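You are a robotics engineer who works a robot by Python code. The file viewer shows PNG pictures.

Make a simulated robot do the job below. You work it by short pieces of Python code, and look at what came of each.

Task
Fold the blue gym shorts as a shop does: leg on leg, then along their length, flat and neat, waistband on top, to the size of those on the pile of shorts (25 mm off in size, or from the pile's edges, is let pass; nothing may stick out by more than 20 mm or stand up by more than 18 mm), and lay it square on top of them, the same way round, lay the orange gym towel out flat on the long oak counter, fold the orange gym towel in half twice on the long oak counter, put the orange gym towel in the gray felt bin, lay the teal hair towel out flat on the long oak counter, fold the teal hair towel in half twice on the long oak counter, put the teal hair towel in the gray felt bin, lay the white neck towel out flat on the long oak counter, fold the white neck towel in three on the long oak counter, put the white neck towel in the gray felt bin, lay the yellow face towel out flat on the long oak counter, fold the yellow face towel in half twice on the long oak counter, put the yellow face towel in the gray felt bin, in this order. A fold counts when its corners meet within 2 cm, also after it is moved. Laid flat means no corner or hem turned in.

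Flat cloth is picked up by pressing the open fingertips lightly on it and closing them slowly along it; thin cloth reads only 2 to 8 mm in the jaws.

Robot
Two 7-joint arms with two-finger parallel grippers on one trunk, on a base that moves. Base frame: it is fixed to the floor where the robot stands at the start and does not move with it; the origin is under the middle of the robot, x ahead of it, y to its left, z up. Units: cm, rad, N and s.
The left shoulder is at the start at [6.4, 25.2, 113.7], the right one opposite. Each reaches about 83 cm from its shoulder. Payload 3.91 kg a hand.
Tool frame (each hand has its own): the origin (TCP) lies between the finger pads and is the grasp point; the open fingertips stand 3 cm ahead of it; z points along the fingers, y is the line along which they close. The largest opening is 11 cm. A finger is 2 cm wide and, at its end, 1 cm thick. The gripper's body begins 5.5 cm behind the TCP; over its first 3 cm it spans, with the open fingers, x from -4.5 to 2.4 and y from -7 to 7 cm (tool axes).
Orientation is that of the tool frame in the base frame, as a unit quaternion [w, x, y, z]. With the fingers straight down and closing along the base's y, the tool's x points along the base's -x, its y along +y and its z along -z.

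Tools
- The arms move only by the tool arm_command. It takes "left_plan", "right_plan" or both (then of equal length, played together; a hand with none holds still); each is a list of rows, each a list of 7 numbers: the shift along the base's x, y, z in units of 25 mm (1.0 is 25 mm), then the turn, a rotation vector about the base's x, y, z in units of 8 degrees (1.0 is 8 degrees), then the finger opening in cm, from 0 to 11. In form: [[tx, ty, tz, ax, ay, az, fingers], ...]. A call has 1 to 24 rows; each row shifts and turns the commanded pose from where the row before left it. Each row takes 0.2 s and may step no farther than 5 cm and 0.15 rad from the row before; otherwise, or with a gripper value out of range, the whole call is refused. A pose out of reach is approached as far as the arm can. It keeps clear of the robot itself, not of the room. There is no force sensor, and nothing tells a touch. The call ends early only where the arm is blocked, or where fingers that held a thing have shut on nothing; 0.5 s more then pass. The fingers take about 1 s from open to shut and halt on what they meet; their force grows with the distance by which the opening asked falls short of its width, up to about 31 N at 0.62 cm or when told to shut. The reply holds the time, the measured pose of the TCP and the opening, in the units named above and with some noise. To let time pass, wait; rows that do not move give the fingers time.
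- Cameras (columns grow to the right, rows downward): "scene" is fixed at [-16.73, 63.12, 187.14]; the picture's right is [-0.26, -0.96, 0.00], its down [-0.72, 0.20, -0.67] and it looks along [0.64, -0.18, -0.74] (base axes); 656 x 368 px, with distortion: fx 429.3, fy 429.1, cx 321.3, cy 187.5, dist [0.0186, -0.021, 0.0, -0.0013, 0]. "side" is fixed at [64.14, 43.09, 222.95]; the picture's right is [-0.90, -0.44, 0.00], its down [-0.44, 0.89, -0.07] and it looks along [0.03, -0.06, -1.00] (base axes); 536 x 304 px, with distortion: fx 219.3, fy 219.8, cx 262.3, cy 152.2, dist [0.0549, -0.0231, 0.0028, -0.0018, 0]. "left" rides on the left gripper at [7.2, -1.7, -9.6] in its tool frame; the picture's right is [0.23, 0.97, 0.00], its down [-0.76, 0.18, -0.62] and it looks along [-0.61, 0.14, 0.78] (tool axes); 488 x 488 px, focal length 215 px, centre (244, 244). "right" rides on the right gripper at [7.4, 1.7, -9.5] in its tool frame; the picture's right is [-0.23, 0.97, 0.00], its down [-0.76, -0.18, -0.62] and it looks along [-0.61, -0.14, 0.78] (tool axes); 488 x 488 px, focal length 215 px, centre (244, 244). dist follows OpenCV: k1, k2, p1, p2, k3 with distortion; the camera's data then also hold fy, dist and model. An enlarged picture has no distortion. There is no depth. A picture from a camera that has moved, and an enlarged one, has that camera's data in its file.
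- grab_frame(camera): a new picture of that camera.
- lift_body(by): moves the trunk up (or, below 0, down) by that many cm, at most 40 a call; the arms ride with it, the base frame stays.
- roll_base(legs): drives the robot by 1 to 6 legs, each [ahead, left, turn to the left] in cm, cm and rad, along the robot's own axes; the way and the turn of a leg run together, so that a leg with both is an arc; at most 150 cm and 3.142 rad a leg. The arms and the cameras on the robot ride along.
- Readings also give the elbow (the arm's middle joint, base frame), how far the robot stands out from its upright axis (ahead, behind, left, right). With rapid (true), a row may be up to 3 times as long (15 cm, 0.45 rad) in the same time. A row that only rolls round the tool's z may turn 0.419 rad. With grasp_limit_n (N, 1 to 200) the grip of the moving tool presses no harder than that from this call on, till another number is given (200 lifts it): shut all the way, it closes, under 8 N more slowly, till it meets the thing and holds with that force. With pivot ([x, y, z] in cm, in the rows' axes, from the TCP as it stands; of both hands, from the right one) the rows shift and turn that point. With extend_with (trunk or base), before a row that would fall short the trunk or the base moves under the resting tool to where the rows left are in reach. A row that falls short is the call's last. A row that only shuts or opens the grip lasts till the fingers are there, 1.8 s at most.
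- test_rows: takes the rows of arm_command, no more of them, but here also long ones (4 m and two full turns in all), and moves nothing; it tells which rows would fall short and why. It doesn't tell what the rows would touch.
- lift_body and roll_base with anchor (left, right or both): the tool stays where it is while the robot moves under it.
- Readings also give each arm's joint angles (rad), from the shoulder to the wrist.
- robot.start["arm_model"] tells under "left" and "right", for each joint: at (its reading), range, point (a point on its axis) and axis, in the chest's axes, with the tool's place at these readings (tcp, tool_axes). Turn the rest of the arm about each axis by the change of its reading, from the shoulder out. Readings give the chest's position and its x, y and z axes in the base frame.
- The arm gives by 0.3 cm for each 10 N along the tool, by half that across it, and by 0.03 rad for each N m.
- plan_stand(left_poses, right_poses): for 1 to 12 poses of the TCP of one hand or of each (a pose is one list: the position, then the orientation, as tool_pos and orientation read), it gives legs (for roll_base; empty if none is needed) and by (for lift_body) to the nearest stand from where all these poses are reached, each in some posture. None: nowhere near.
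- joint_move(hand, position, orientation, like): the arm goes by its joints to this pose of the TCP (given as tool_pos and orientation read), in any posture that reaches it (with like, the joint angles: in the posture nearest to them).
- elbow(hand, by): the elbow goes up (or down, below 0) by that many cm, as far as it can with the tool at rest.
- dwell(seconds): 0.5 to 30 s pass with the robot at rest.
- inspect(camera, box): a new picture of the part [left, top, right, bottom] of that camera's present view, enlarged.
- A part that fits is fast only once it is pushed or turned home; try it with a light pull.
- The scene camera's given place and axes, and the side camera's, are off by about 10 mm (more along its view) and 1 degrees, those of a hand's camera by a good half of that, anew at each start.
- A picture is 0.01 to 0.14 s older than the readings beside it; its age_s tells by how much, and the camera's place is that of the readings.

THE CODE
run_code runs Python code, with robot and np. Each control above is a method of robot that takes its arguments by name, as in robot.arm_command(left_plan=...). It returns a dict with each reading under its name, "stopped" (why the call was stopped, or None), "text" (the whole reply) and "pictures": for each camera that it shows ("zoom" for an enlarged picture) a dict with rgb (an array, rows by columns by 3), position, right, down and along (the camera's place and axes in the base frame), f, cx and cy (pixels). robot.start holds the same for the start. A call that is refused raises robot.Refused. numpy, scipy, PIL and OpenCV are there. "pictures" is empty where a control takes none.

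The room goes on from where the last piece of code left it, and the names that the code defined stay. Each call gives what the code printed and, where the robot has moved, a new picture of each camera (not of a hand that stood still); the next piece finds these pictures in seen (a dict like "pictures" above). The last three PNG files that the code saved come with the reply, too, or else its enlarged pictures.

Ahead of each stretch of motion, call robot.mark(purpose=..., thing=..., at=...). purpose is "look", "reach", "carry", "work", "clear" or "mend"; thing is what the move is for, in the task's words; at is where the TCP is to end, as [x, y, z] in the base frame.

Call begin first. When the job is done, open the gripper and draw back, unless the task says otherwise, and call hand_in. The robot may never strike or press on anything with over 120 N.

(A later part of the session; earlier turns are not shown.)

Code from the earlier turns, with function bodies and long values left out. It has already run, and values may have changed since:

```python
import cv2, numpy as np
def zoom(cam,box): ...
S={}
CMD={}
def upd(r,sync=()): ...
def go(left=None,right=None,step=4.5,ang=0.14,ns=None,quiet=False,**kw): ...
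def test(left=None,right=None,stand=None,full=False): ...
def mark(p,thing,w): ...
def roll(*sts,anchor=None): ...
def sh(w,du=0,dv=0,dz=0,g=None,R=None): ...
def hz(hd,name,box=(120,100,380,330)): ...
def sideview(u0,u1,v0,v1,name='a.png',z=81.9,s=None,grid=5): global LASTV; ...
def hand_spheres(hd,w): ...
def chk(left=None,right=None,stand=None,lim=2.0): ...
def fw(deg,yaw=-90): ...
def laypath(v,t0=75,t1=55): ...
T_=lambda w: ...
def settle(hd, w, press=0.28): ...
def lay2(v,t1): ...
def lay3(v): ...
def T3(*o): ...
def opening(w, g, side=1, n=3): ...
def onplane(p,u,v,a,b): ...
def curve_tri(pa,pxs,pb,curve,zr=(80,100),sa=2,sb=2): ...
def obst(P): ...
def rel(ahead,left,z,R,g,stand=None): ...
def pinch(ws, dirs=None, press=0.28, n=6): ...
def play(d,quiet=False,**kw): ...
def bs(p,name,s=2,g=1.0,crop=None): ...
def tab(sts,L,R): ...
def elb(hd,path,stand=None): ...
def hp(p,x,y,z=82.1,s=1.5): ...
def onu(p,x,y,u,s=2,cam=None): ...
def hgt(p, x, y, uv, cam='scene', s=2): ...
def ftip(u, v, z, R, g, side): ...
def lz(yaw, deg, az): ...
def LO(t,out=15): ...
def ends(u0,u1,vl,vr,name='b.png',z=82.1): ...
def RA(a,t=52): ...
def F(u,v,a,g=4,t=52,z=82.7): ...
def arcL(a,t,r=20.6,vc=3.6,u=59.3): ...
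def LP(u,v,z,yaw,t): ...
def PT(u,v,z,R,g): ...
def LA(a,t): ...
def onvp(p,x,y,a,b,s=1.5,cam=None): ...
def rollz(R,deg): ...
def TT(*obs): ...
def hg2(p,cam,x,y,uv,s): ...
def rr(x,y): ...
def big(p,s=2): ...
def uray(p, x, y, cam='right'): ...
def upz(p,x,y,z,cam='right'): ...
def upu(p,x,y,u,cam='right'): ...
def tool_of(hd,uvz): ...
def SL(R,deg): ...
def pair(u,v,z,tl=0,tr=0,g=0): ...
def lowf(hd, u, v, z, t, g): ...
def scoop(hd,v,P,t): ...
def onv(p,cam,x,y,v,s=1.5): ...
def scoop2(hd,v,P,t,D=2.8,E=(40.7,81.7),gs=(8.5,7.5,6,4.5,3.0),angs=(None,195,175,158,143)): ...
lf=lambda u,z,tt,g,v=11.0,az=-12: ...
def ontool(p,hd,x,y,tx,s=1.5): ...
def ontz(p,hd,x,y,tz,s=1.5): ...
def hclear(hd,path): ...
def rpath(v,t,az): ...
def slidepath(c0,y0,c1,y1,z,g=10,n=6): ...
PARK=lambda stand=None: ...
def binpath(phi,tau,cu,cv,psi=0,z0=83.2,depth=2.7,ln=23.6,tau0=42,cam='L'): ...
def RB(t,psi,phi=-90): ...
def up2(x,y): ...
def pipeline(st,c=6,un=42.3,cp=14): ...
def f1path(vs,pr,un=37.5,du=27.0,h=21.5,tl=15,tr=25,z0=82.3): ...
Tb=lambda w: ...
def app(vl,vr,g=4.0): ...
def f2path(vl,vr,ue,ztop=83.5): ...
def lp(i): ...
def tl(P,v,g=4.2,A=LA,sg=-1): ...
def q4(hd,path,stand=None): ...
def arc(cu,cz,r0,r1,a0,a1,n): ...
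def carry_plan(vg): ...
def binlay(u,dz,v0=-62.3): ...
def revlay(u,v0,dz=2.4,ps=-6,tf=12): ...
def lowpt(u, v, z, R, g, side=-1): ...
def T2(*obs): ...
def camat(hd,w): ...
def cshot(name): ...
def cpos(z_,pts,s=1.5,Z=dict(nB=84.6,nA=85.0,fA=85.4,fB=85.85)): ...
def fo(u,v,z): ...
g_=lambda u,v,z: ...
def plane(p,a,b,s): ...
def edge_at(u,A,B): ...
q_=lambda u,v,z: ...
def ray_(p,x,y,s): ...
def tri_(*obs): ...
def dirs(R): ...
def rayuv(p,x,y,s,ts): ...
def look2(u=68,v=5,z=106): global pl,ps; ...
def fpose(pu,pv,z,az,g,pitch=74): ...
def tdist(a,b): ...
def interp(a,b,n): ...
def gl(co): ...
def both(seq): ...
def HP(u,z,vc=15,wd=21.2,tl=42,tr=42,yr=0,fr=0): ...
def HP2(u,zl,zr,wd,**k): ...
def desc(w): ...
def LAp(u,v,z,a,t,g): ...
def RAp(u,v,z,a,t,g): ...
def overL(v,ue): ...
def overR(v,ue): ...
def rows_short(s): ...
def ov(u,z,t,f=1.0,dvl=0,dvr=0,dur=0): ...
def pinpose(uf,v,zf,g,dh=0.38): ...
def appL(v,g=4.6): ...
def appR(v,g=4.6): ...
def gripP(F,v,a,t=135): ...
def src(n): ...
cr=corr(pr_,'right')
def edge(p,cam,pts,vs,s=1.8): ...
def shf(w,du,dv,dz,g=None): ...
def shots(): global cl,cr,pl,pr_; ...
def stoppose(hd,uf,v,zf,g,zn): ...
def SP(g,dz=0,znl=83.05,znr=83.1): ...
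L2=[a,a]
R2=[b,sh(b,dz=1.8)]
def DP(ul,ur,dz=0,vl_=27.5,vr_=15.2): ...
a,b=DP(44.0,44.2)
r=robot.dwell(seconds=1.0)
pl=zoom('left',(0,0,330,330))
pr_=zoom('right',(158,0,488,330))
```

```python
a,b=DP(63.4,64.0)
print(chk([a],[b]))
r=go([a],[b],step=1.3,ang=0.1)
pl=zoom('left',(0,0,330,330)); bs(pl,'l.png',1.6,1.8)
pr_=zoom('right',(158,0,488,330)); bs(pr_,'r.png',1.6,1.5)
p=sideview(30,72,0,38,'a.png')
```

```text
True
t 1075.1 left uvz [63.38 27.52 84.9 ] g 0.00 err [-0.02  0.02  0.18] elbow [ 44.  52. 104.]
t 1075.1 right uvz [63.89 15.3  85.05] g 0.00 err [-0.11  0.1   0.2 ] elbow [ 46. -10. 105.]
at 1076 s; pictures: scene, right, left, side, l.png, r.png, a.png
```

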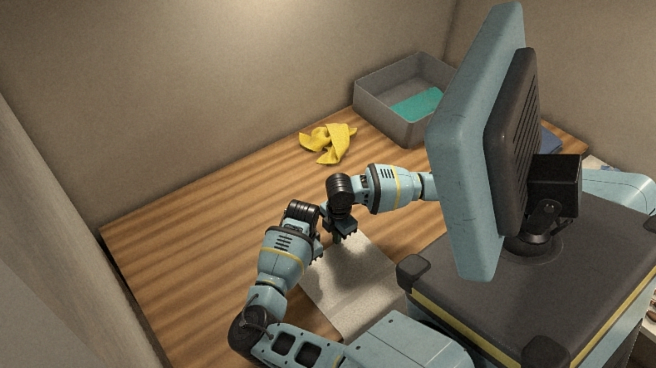

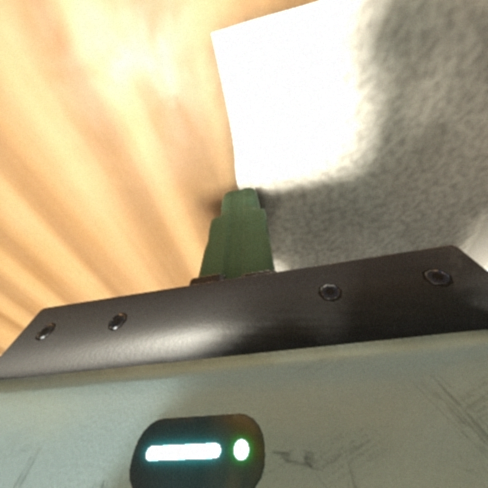

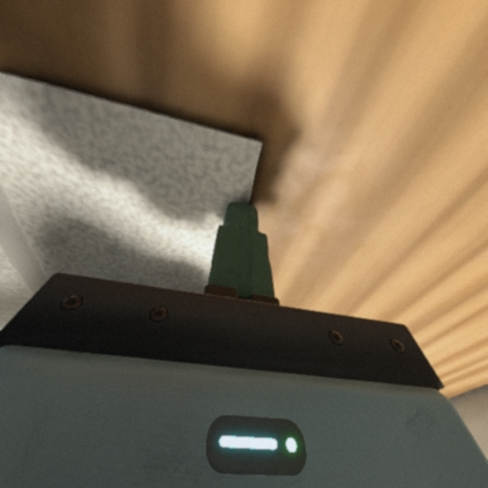

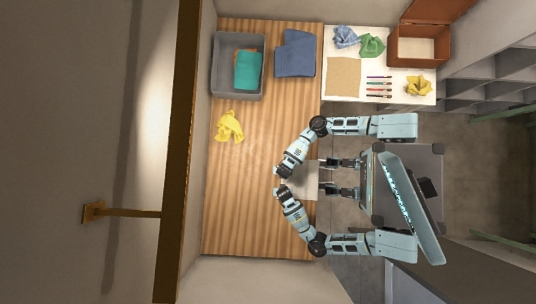

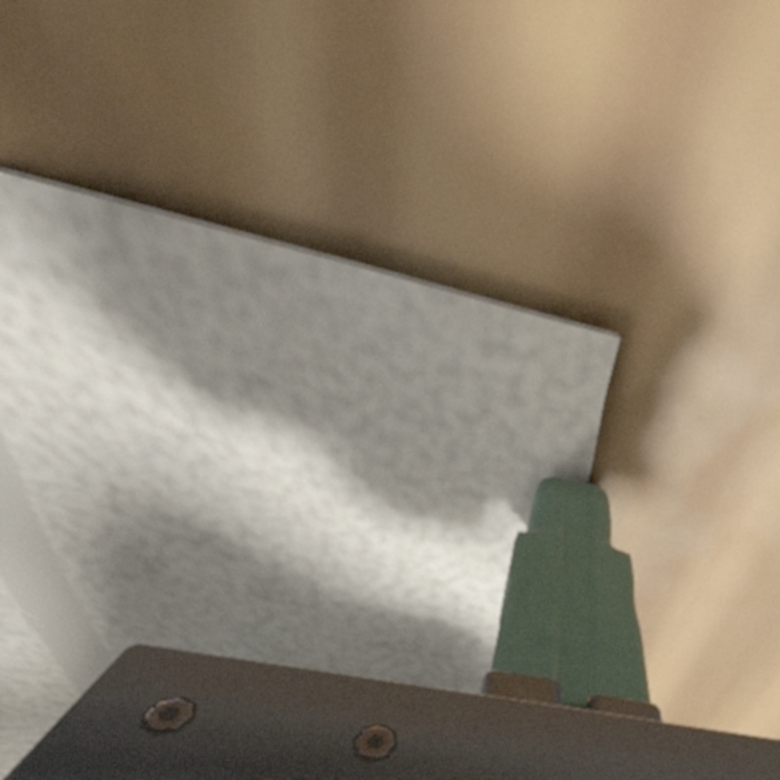

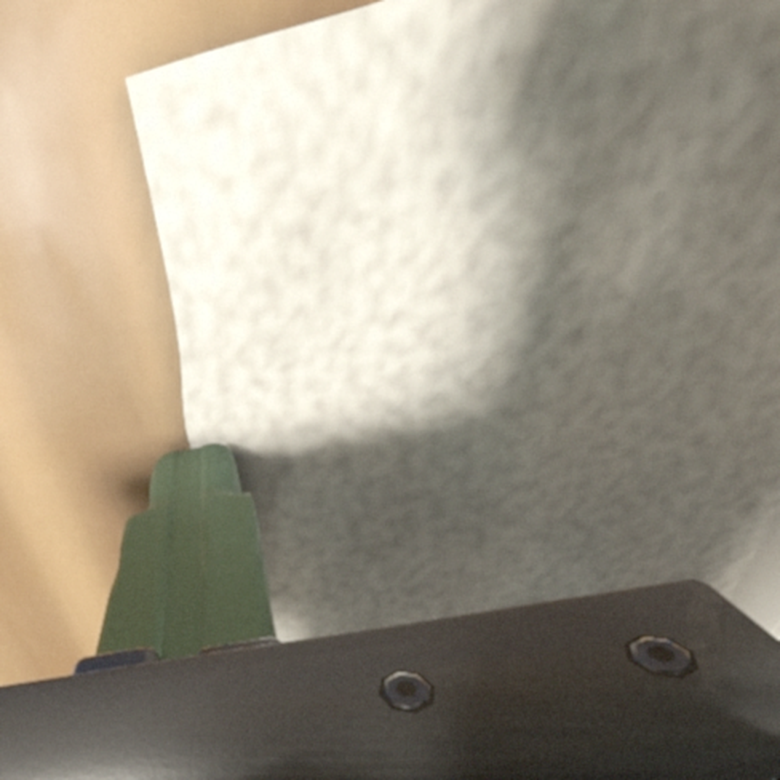

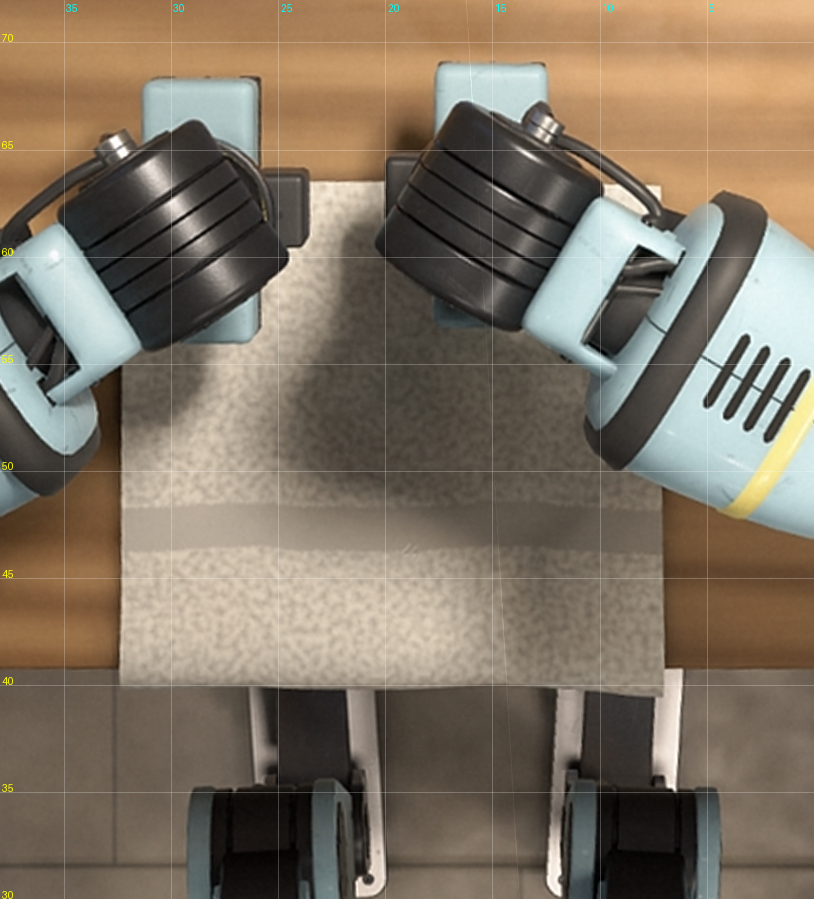

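```python
L2=[LAp(70,27.5,81.75,0,3,0),LAp(78.2,27.5,81.8,0,8,0)];R2=[RAp(70.6,15.2,81.88,0,3,0),RAp(78.8,15.2,81.93,0,8,0)]
print(chk(L2,R2))
mark('mend','white neck towel',L2[-1])
r=go(L2,R2,step=1.3,ang=0.1)
p=sideview(30,86,0,38,'a.png')
```

```text
REACH right hand would fall short: row 2 (row 2: the arm is stretched; short by 1.0 cm and 0.017 rad; the last pose is in reach with the trunk moved by -15.0 cm; with extend_wi
False
STOPPED None ['right hand out of reach, approached as far as the arm can: row 12 (row 12: the arm is stretched; short by 1.0 cm and 0.0 rad)']
left uvz [77.81 27.45 84.96] g 0.00 err [0. 0. 0.] elbow [ 48.  42. 109.]
right uvz [77.33 15.28 85.23] g 0.00 err [0. 0. 0.] elbow [ 47.   4. 112.]
Traceback (most recent call last):
  File "code510", line 4, in <module>
    r=go(L2,R2,step=1.3,ang=0.1)
  File "code9", line 46, in go
    def go(left=None,right=None,step=4.5,ang=0.14,ns=None,quiet=False,**kw): return play(dense(left,right,step,ang,ns),quiet,**kw)
                                                                                    ~~~~^^^^^^^^^^^^^^^^^^^^^^^^^^^^^^^^^^^^^^^^^^
  File "code78", line 22, in play
    raise RuntimeError('stopped')
RuntimeError: stopped
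at 1079 s; pictures: scene, right, left, side
```

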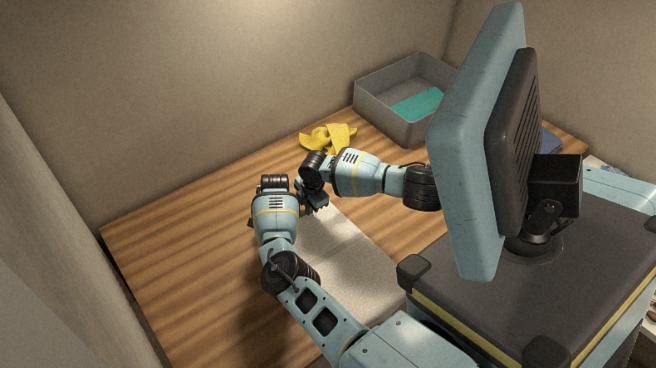

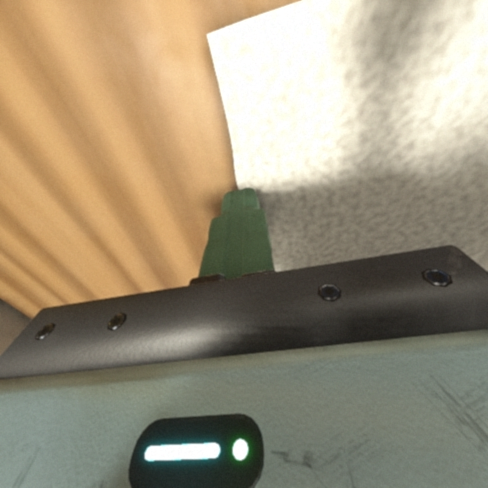

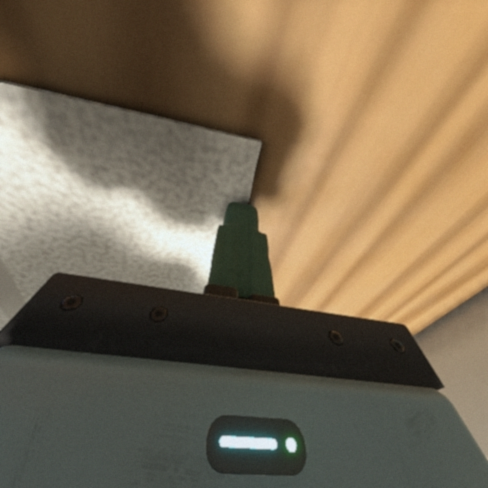

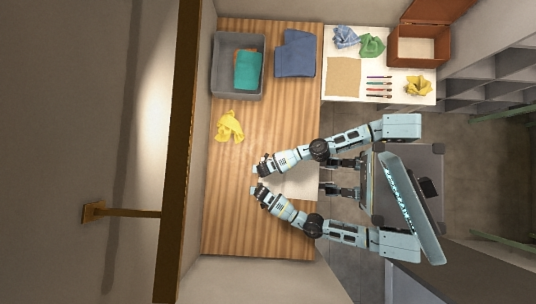

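```python
L2=[LAp(78.2,27.5,81.8,0,8,0)];R2=[RAp(78.9,15.2,82.0,0,16,0)]
L3=[LAp(78.2,27.5,83.5,0,12,0),LAp(70,29,92,0,15,2)];R3=[RAp(78.9,15.2,83.7,0,20,0),RAp(70,11,92,0,15,2)]
ok=chk(L2+L3,R2+R3);print(ok)
if ok:
    r=go(L2,R2,step=0.6,ang=0.06)
    mark('clear','white neck towel',L3[-1])
    r=go(L3,R3,step=[1,4],ang=0.1)
p=sideview(30,86,0,38,'a.png')
```

```text
True
t 1083.1 left uvz [77.8  27.46 84.93] g 0.00 err [ 0.02 -0.04  0.16] elbow [ 48.  42. 109.]
t 1083.1 right uvz [78.02 15.29 85.19] g 0.00 err [-0.05  0.09  0.31] elbow [ 48.  -2. 109.]
t 1084.9 left uvz [69.33 29.07 94.73] g 2.00 err [ 0.11  0.07 -0.17] elbow [ 46.  54. 109.]
t 1084.9 right uvz [69.39 10.86 94.48] g 2.04 err [ 0.17 -0.14 -0.42] elbow [ 48. -15. 110.]
at 1085 s; pictures: scene, right, left, side, a.png
```

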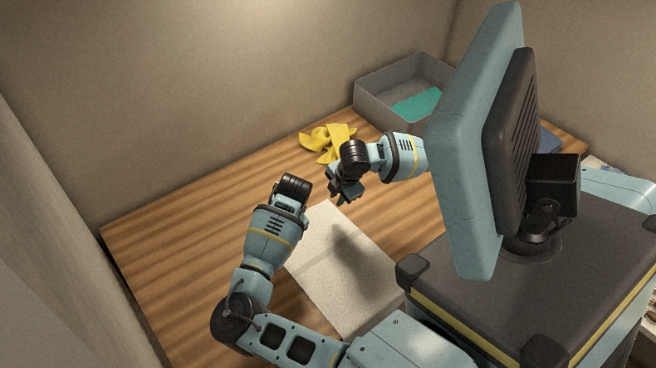

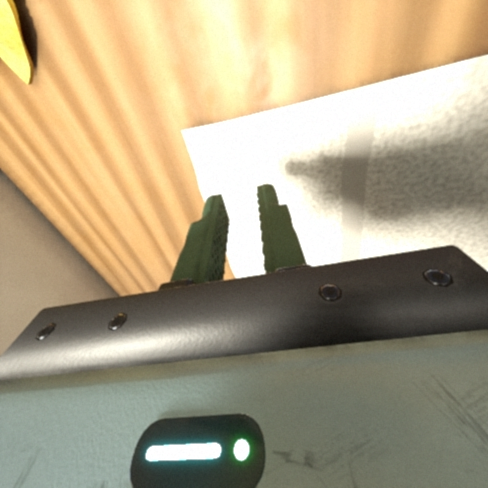

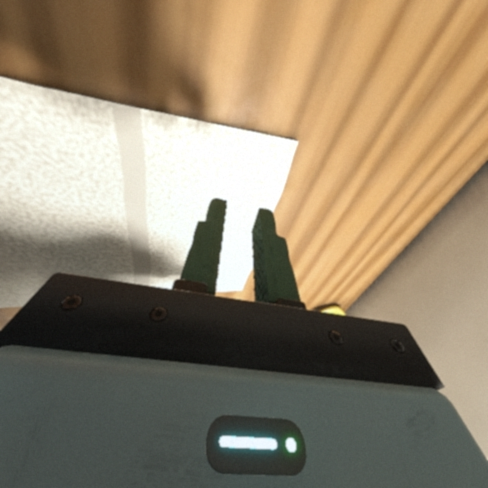

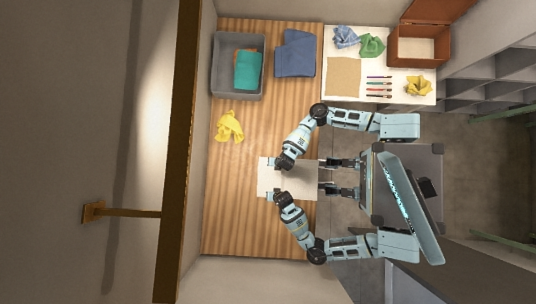

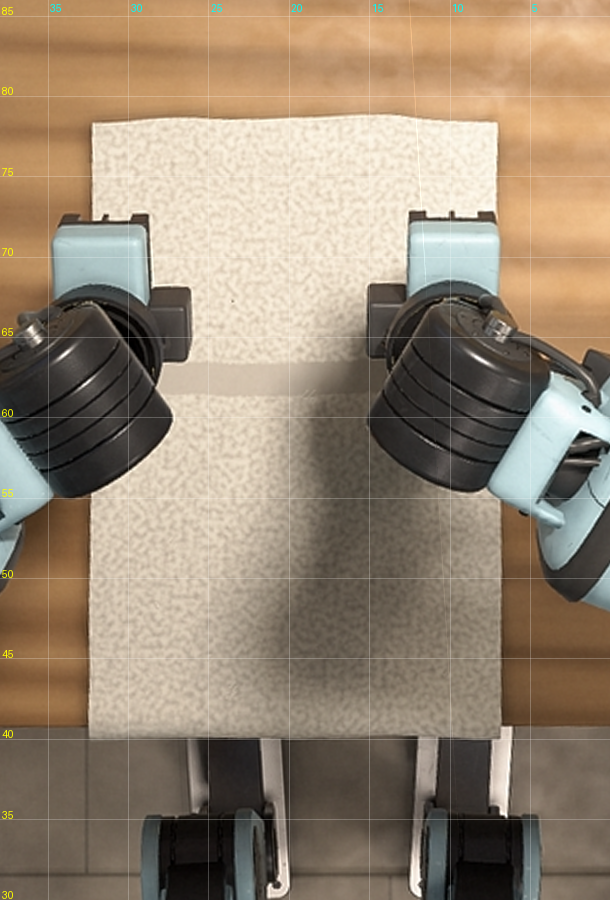

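```python
mark('reach','white neck towel',LAp(36.2,30,76.3,-10,132,4.6))
r=roll((0.6,17.6,0))
vl,vr=30.0,9.4
L2=[LAp(42,vl,91,0,20,4.6)]+appL(vl)[:4];R2=[RAp(42,vr,91,0,20,4.6)]+appR(vr)[:4]
ok=chk(L2,R2);print(ok)
if ok:
    r=go(L2,R2,step=4,ang=0.14)
    pl=hz('left','l.png',(110,40,400,330)); pr_=hz('right','r.png',(90,40,380,330))
    p=sideview(30,86,0,38,'a.png')
```

```text
t 1086.8 None stand (np.float64(0.36), np.float64(17.49), np.float64(0.18)) chest [  2.2  17.6 122.2]
left uvz [55.83 29.16 94.76] g 2.00 err [0. 0. 0.] elbow [ 33.  54. 108.]
right uvz [55.87 10.93 94.42] g 2.04 err [0. 0. 0.] elbow [ 34. -15. 110.]
CLOSE {('left', 'lwall'): (1.5, 'elbow', 6)}
True
t 1091.1 left uvz [31.75 30.5  73.74] g 4.60 err [-0.14  0.06 -0.07] elbow [13. 49. 90.]
t 1091.1 right uvz [31.75  8.97 73.86] g 4.64 err [-0.15  0.01  0.05] elbow [ 13. -11.  90.]
at 1091 s; pictures: scene, right, left, side, l.png, r.png, a.png
```

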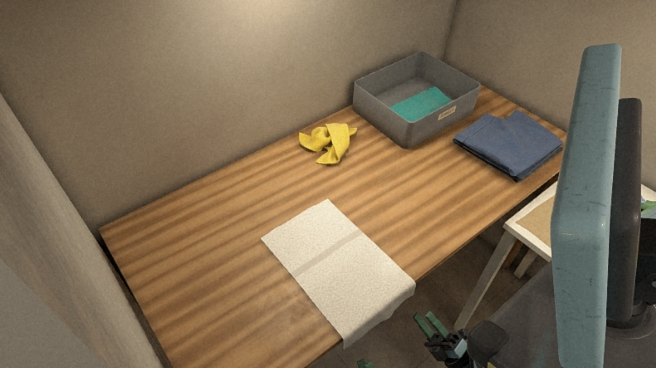

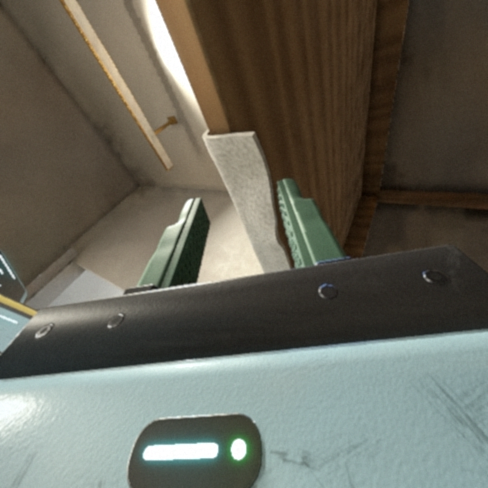

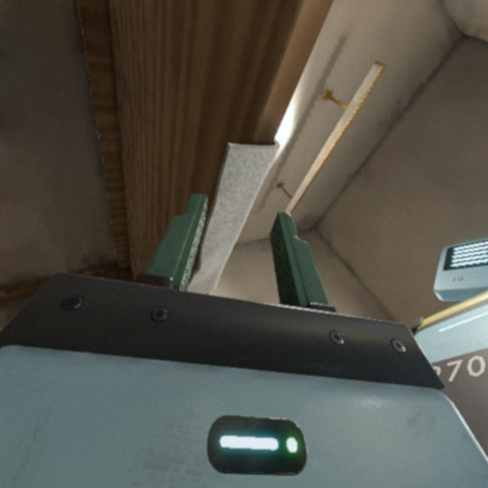

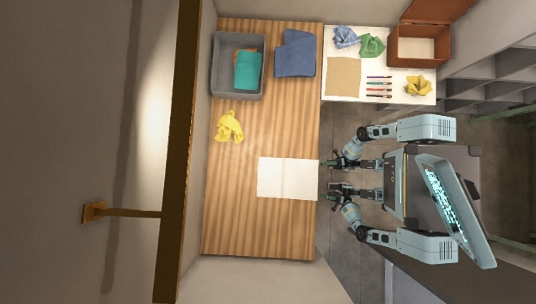

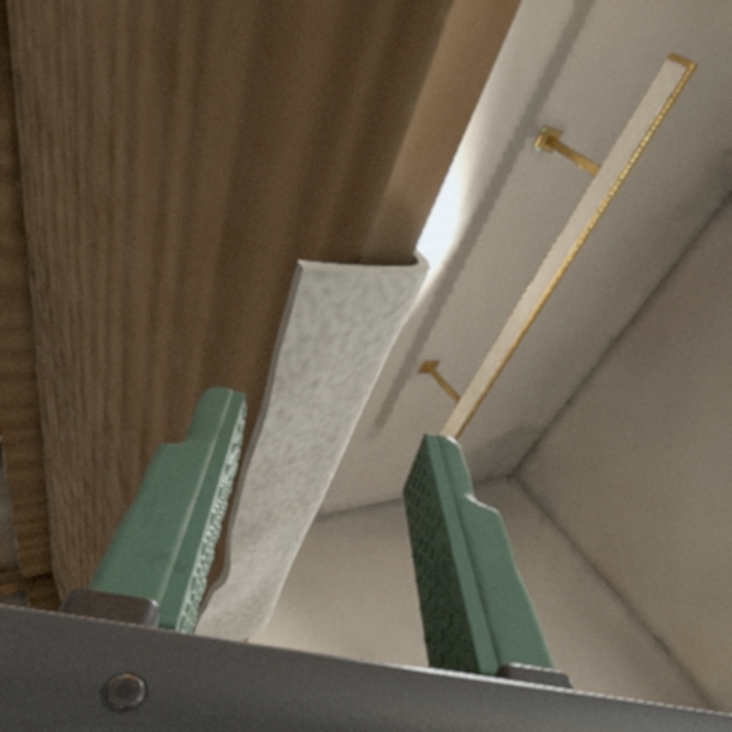

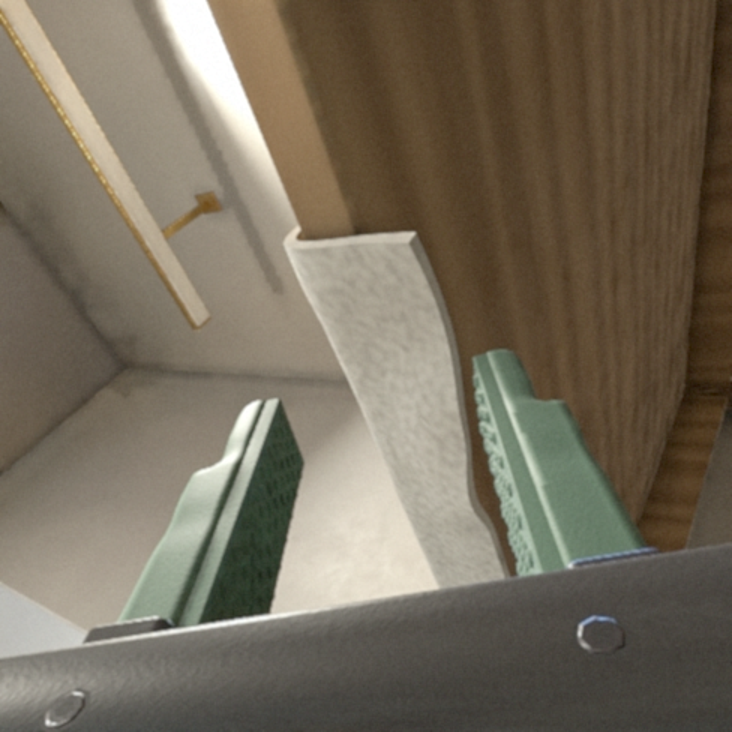

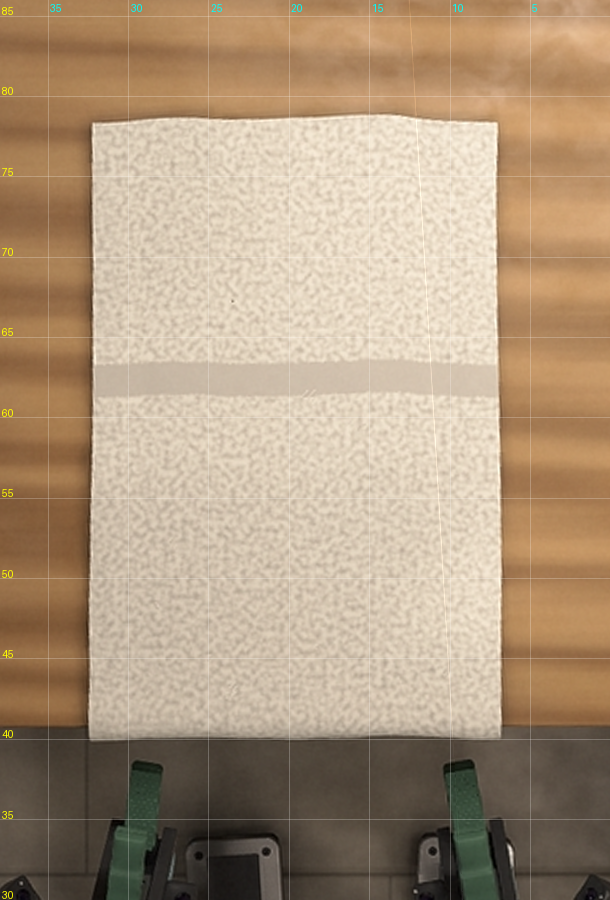

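```python
for nm,x,y in [('corner',300,261),('bend',428,263),('slabtop',415,250)]:
    print('L',nm,[onv(pl,'left',x,y,v).tolist() for v in (32.1,32.5,32.9)])
for nm,x,y in [('corner',415,232),('bend',285,243),('slabtop',298,228)]:
    print('R',nm,[onv(pr_,'right',x,y,v).tolist() for v in (6.5,6.9,7.3)])
ps=zoom('scene',(320,260,440,368)); bs(ps,'b.png',1.6,1.2)
```

```text
L corner [[40.0, 32.1, 76.3], [39.2, 32.5, 75.8], [38.4, 32.9, 75.3]]
L bend [[40.6, 32.1, 82.1], [39.8, 32.5, 81.2], [39.0, 32.9, 80.4]]
L slabtop [[41.6, 32.1, 82.1], [40.7, 32.5, 81.2], [39.8, 32.9, 80.4]]
R corner [[38.3, 6.5, 75.7], [39.3, 6.9, 76.3], [40.2, 7.3, 76.9]]
R bend [[38.7, 6.5, 80.6], [39.6, 6.9, 81.5], [40.6, 7.3, 82.5]]
R slabtop [[39.6, 6.5, 80.7], [40.7, 6.9, 81.7], [41.7, 7.3, 82.7]]
at 1091 s; pictures: b.png
```

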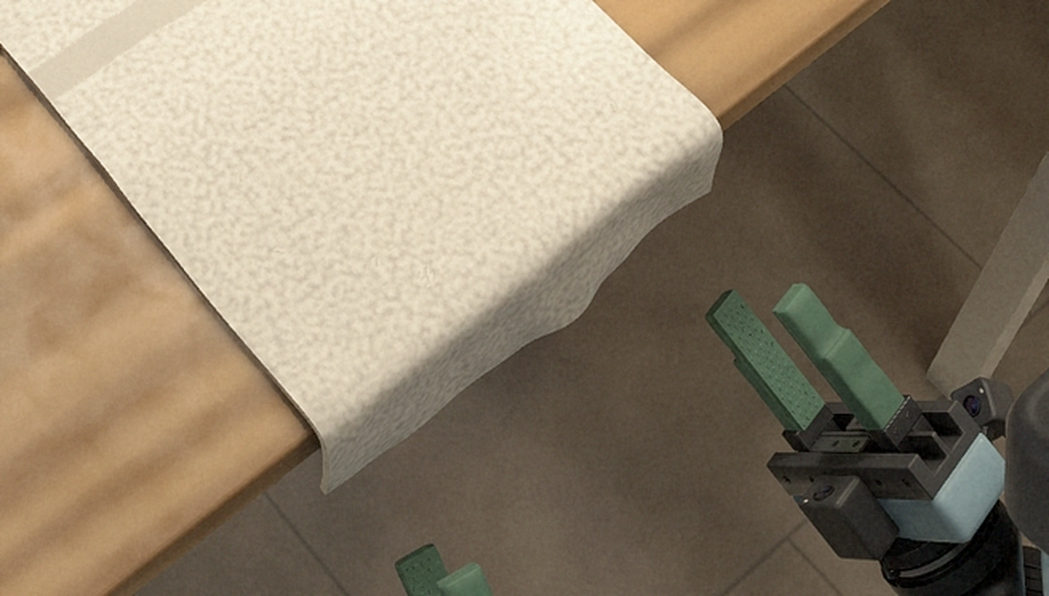

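```python
def gripQ(F,v,a,t=135): return [F(36.5,v,75.9,a,t-3,5.6),F(39.3,v,76.8,a,t,5.6),F(39.5,v,79.5,a,t,5.6),F(38.9,v,79.8,a,t,4.2),F(38.7,v,79.6,a,t,2.6)]
L2=gripQ(LAp,vl,-10);R2=gripQ(RAp,vr,10)
ok=chk(L2,R2);print(ok)
if ok:
    mark('reach','white neck towel',L2[-1])
    r=go(L2,R2,step=[2,1.5,1,0.8,0.8],ang=0.14)
    pl=hz('left','l.png'); pr_=hz('right','r.png')
```

```text
REACH right hand would fall short: row 2 (row 2: the arm would meet the robot's body; short by 2.6 cm and 0.052 rad; another posture of the arm reaches the last pose; with exte
False
at 1091 s; pictures: scene, side
```

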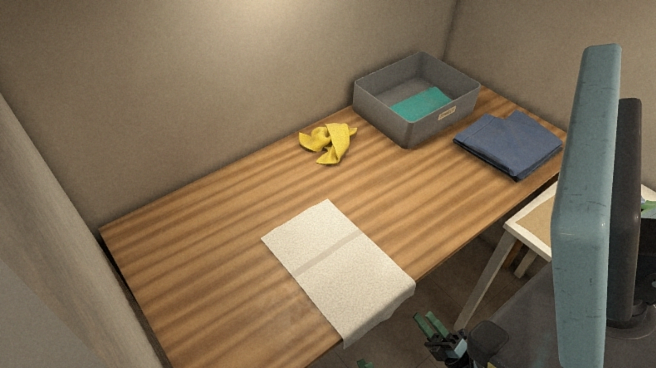

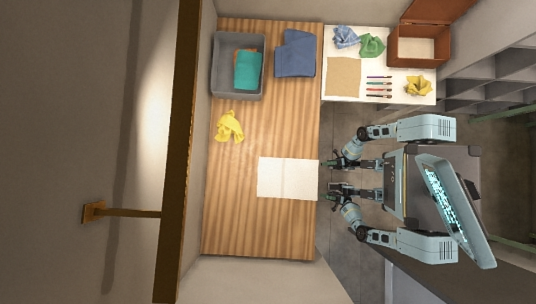

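```python
def LT(F,u,v,z,a,t,g):
    # pose from the lower fingertip's pad edge
    s,c=np.sin(np.radians(t)),np.cos(np.radians(t))
    return F(u+c*g/2,v,z+s*g/2,a,t,g)
def gripQ(F,v,a,t0=124,t=133): return [LT(F,38.5,v,74.3,a,t0-2,5.6),LT(F,41.3,v,75.0,a,t0,5.6),LT(F,41.5,v,77.4,a,t,5.6),LT(F,40.4,v,78.3,a,t+2,4.2),LT(F,39.6,v,78.7,a,t+2,2.6)]
for t0,t in [(128,133),(124,133),(124,130),(120,128)]:
    for a in (10,15):
        print(t0,t,a,test(gripQ(LAp,vl,-a,t0,t),gripQ(RAp,vr,a,t0,t))[:140])
```

```text
128 133 10 every row is in reach
128 133 15 every row is in reach
124 133 10 every row is in reach
124 133 15 every row is in reach
124 130 10 every row is in reach
124 130 15 every row is in reach
120 128 10 every row is in reach
120 128 15 every row is in reach
at 1091 s; pictures: scene, side
```

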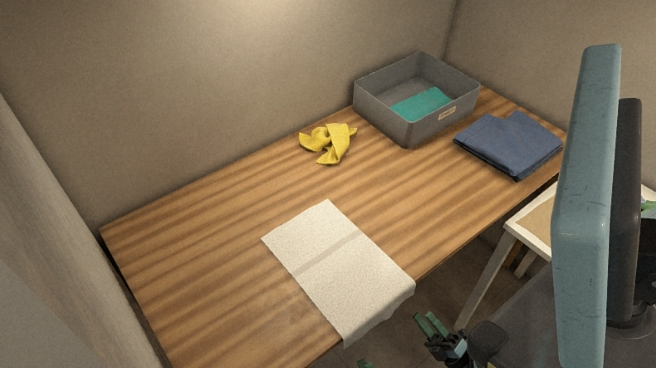

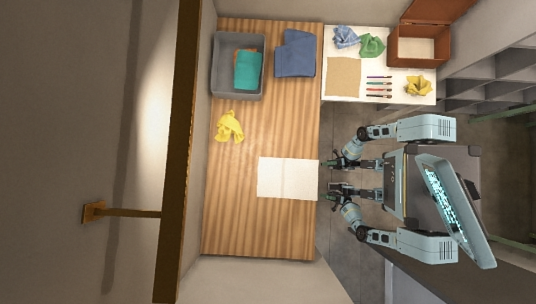

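```python
L2=gripQ(LAp,vl,-10,126,133);R2=gripQ(RAp,vr,10,126,133)
ok=chk(L2,R2);print(ok)
if ok:
    mark('reach','white neck towel',L2[-1])
    r=go(L2,R2,step=[2,1.5,1,0.8,0.8],ang=0.14)
    pl=hz('left','l.png'); pr_=hz('right','r.png')
```

```text
True
t 1093.1 left uvz [36.45 30.28 77.43] g 2.60 err [-0.14 -0.09 -0.07] elbow [14. 47. 90.]
t 1093.1 right uvz [36.5   8.99 77.46] g 2.54 err [-0.1  -0.04 -0.04] elbow [15. -8. 90.]
at 1093 s; pictures: scene, right, left, side, l.png, r.png
```

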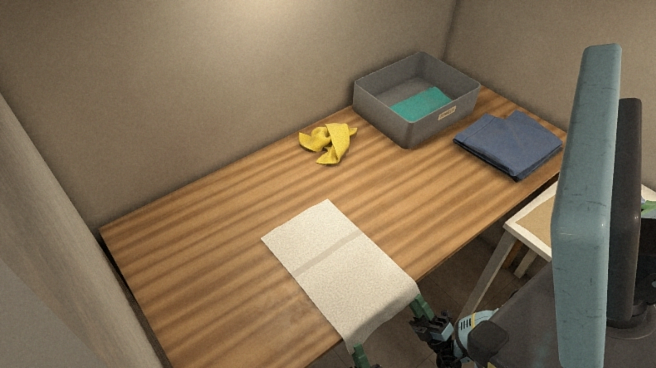

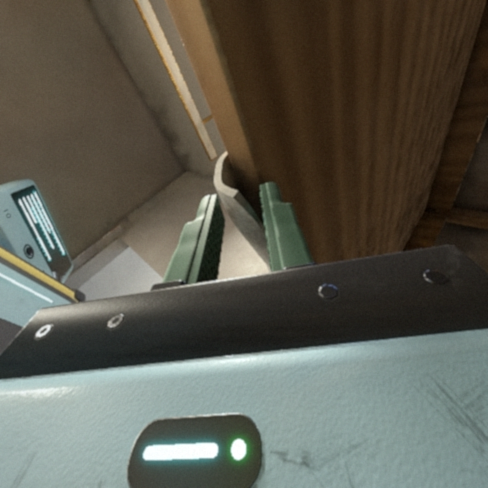

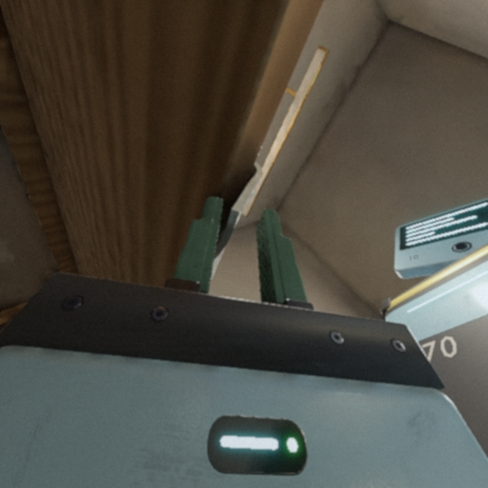

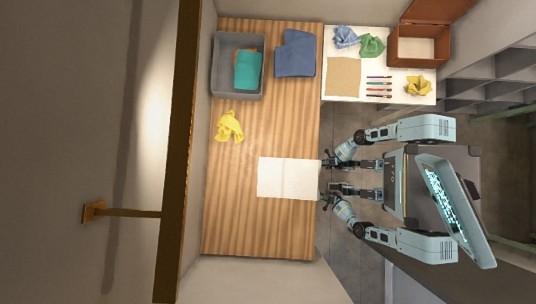

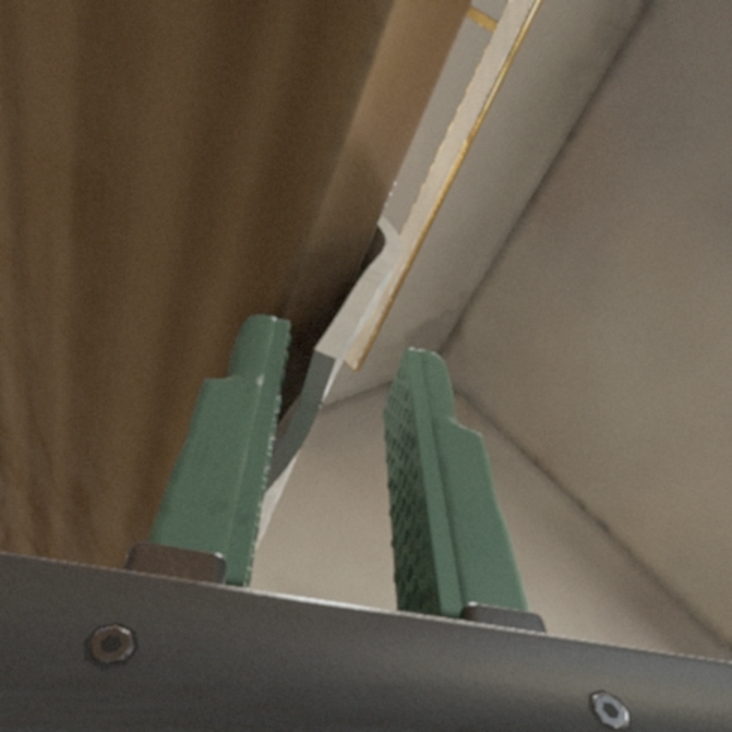

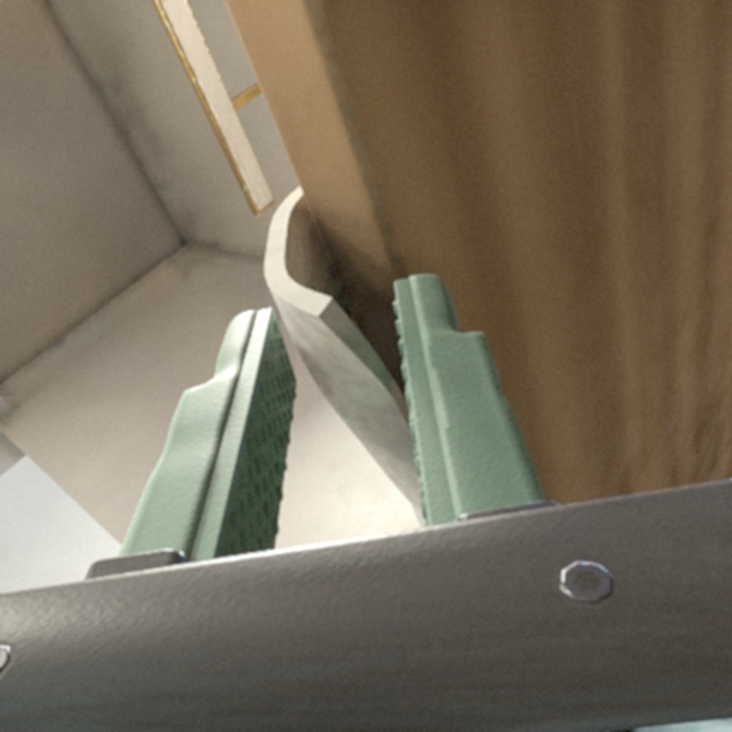

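```python
for nm,x,y in [('corner',325,305),('bend',276,272),('top',295,200)]:
    print('R',nm,[ontool(pr_,'right',x,y,tx).tolist() for tx in (2.0,2.4)])
print('R pad contact',ontool(pr_,'right',400,400,0),ontool(pr_,'right',400,400,-1),'tip',ontool(pr_,'right',395,280,1))
def back(w,d,g): return [w[0]-d*w[1][:,2],w[1],g]
wl,wr=CMD['left'],CMD['right']
L2=[back(wl,0,2.2),back(wl,0.1,1.5)];R2=[back(wr,0.6,2.2),back(wr,1.0,1.5)]
r=go(L2,R2,step=0.5)
pl=hz('left','l.png'); pr_=hz('right','r.png')
```

```text
R corner [[2.0, 0.12, 1.04], [2.4, 0.25, 0.14]]
R bend [[2.0, -1.02, 3.23], [2.4, -0.79, 2.14]]
R top [[2.0, -0.96, 8.33], [2.4, -0.73, 6.79]]
R pad contact [0.   1.1  0.52] [-1.    1.02  2.  ] tip [1.   1.4  3.79]
t 1094.1 left uvz [36.37 30.42 77.44] g 1.50 err [-0.15  0.04  0.01] elbow [14. 47. 90.]
t 1094.1 right uvz [35.72  8.9  76.82] g 1.46 err [-0.17 -0.01  0.03] elbow [15. -7. 90.]
at 1094 s; pictures: scene, right, left, side, l.png, r.png
```

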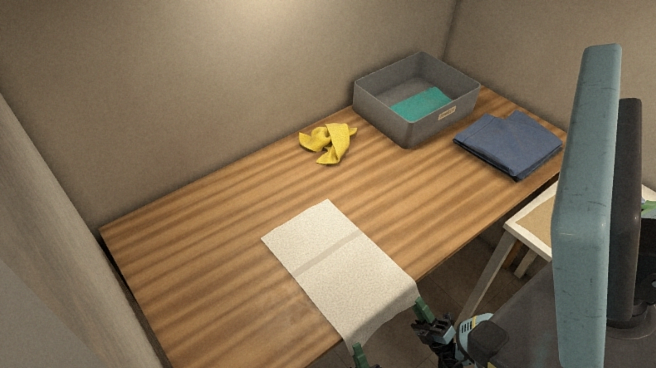

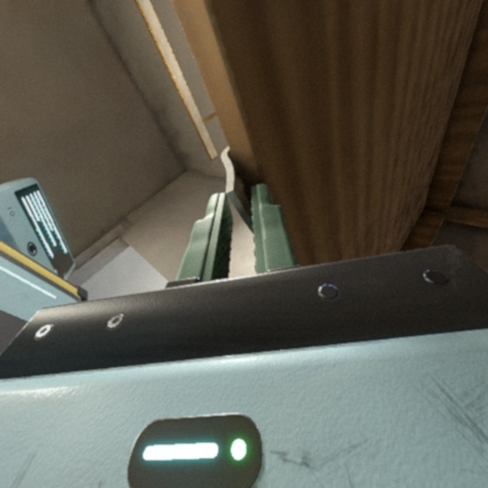

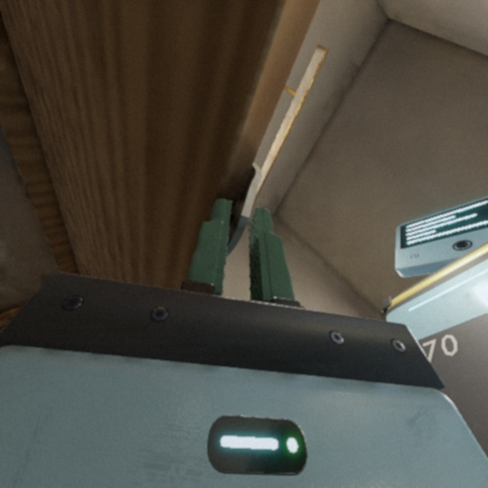

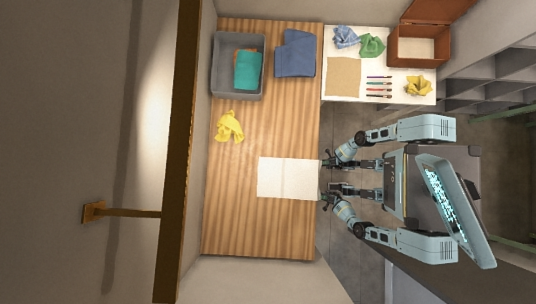

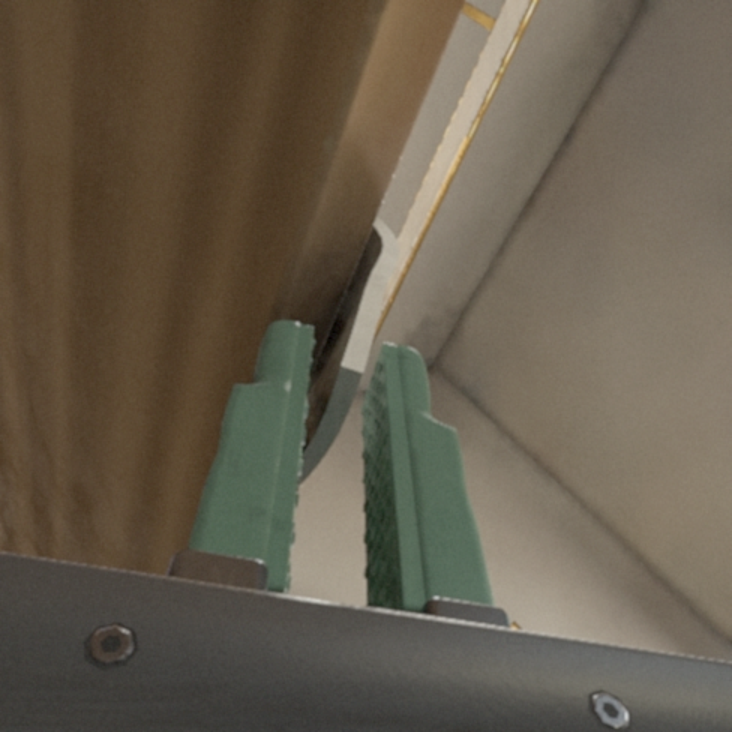

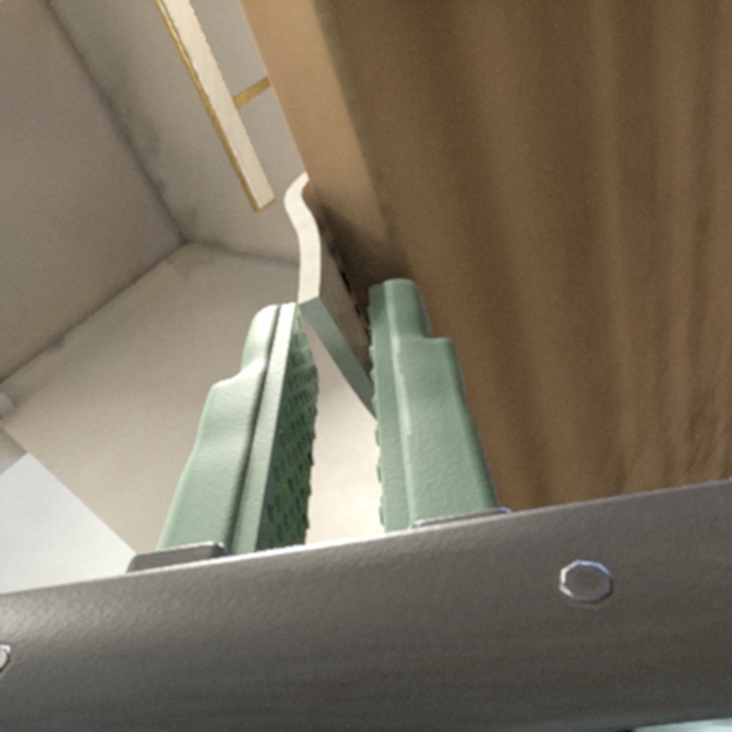

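```python
wl,wr=CMD['left'],CMD['right']
r=go([back(wl,0.1,0.6),back(wl,0.1,0)],[back(wr,0,0.6),back(wr,0,0)],step=0.5)
RgL=LA(-10,135);RgR=RA(10,135)
def oz(u,z,t,dur=0,dzr=0):
    a,b=ov(u,z,t,dur=dur); return a,sh(back(b,0.7,0),dz=dzr)
L2,R2=both([oz(38.0,81.6,108),oz(37.5,86,72),oz(36.5,93,48),oz(35.5,100,34),oz(35,104.5,26),oz(41,106.3,14)])
ok=chk(L2,R2);print(ok,S['left_gripper_width'],S['right_gripper_width'])
if ok and min(S['left_gripper_width'],S['right_gripper_width'])>0.15:
    mark('work','white neck towel',L2[-1])
    r=go(L2,R2,step=2.2,ang=0.13)
    p=sideview(35,80,0,38,'a.png')
```

```text
t 1094.9 left uvz [36.3  30.34 77.34] g 0.30 err [-0.15 -0.05 -0.02] elbow [14. 46. 90.]
t 1094.9 right uvz [35.73  8.91 76.82] g 0.26 err [-0.17  0.    0.03] elbow [15. -7. 90.]
REACH left hand would fall short: row 3, 4, 5, 6 (row 3: joint 4 at its end (1 is at the shoulder); short by 2.3 cm and 0.122 rad; another posture of the arm reaches the last p | right hand would fall short: row 3, 4, 5, 6 (row 3: joint 4 at its end (1 is at the shoulder); short by 0.9 cm and 0.035 rad; another posture of the arm reaches the last 
False 0.3 0.26
at 1095 s; pictures: scene, right, left, side
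```

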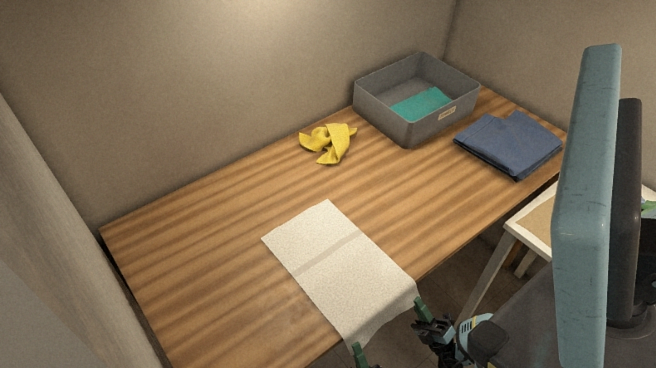

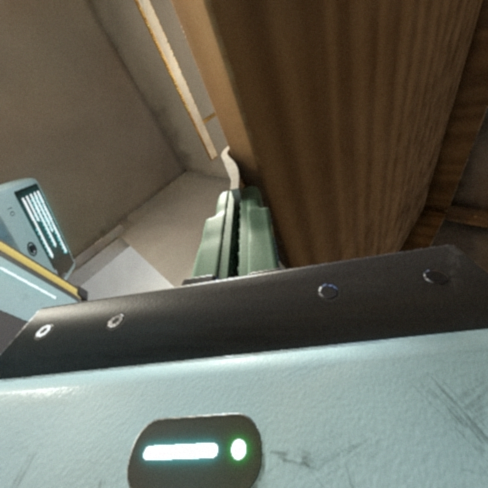

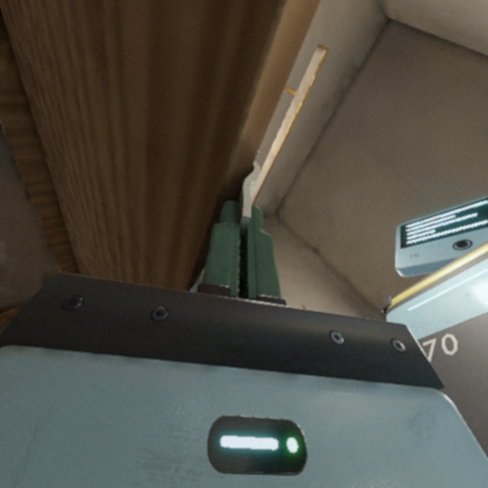

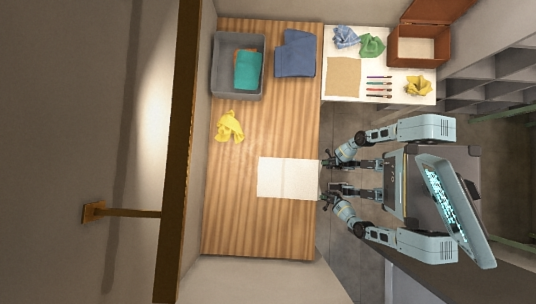

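```python
for u1,t1 in [(38,10),(39,5),(40,5),(41,5),(42,5),(43,10)]:
    L2,R2=both([oz(38.0,81.6,108),oz(38.5,86,62),oz((38.5+u1)/2,93,25),oz(u1,100,t1+5),oz(u1,105.5,t1),oz(49,106.5,0),oz(56,105.8,0),oz(63,100,5),oz(69,93,15)])
    print(u1,t1,test(L2,R2)[:330])
```

```text
38 10 every row is in reach
39 5 every row is in reach
40 5 every row is in reach
41 5 every row is in reach
42 5 every row is in reach
43 10 every row is in reach
at 1095 s; pictures: scene, side
```

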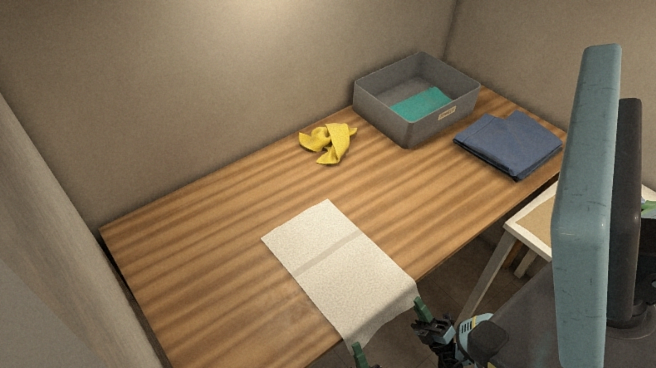

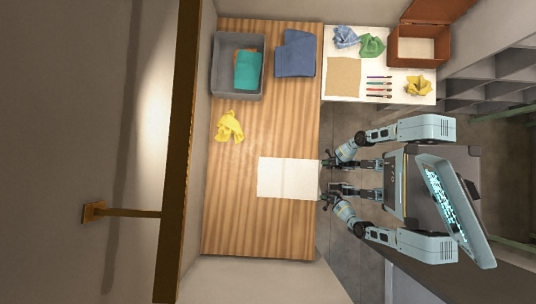

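```python
u1,t1=38.5,10
L2,R2=both([oz(38.0,81.6,108),oz(38.5,86,62),oz(38.5,93,25),oz(u1,100,15),oz(u1,105.3,10),oz(44,106.2,4)])
ok=chk(L2,R2);print(ok)
if ok:
    mark('work','white neck towel',L2[-1])
    r=go(L2,R2,step=2.2,ang=0.13)
    p=sideview(35,80,0,38,'a.png')
    ps=zoom('scene',(250,170,440,340)); bs(ps,'b.png',1.5,1.2)
```

```text
CLOSE {('left', 'lwall'): (-0.8, 'elbow', 18)}
False
at 1095 s; pictures: scene, side
```

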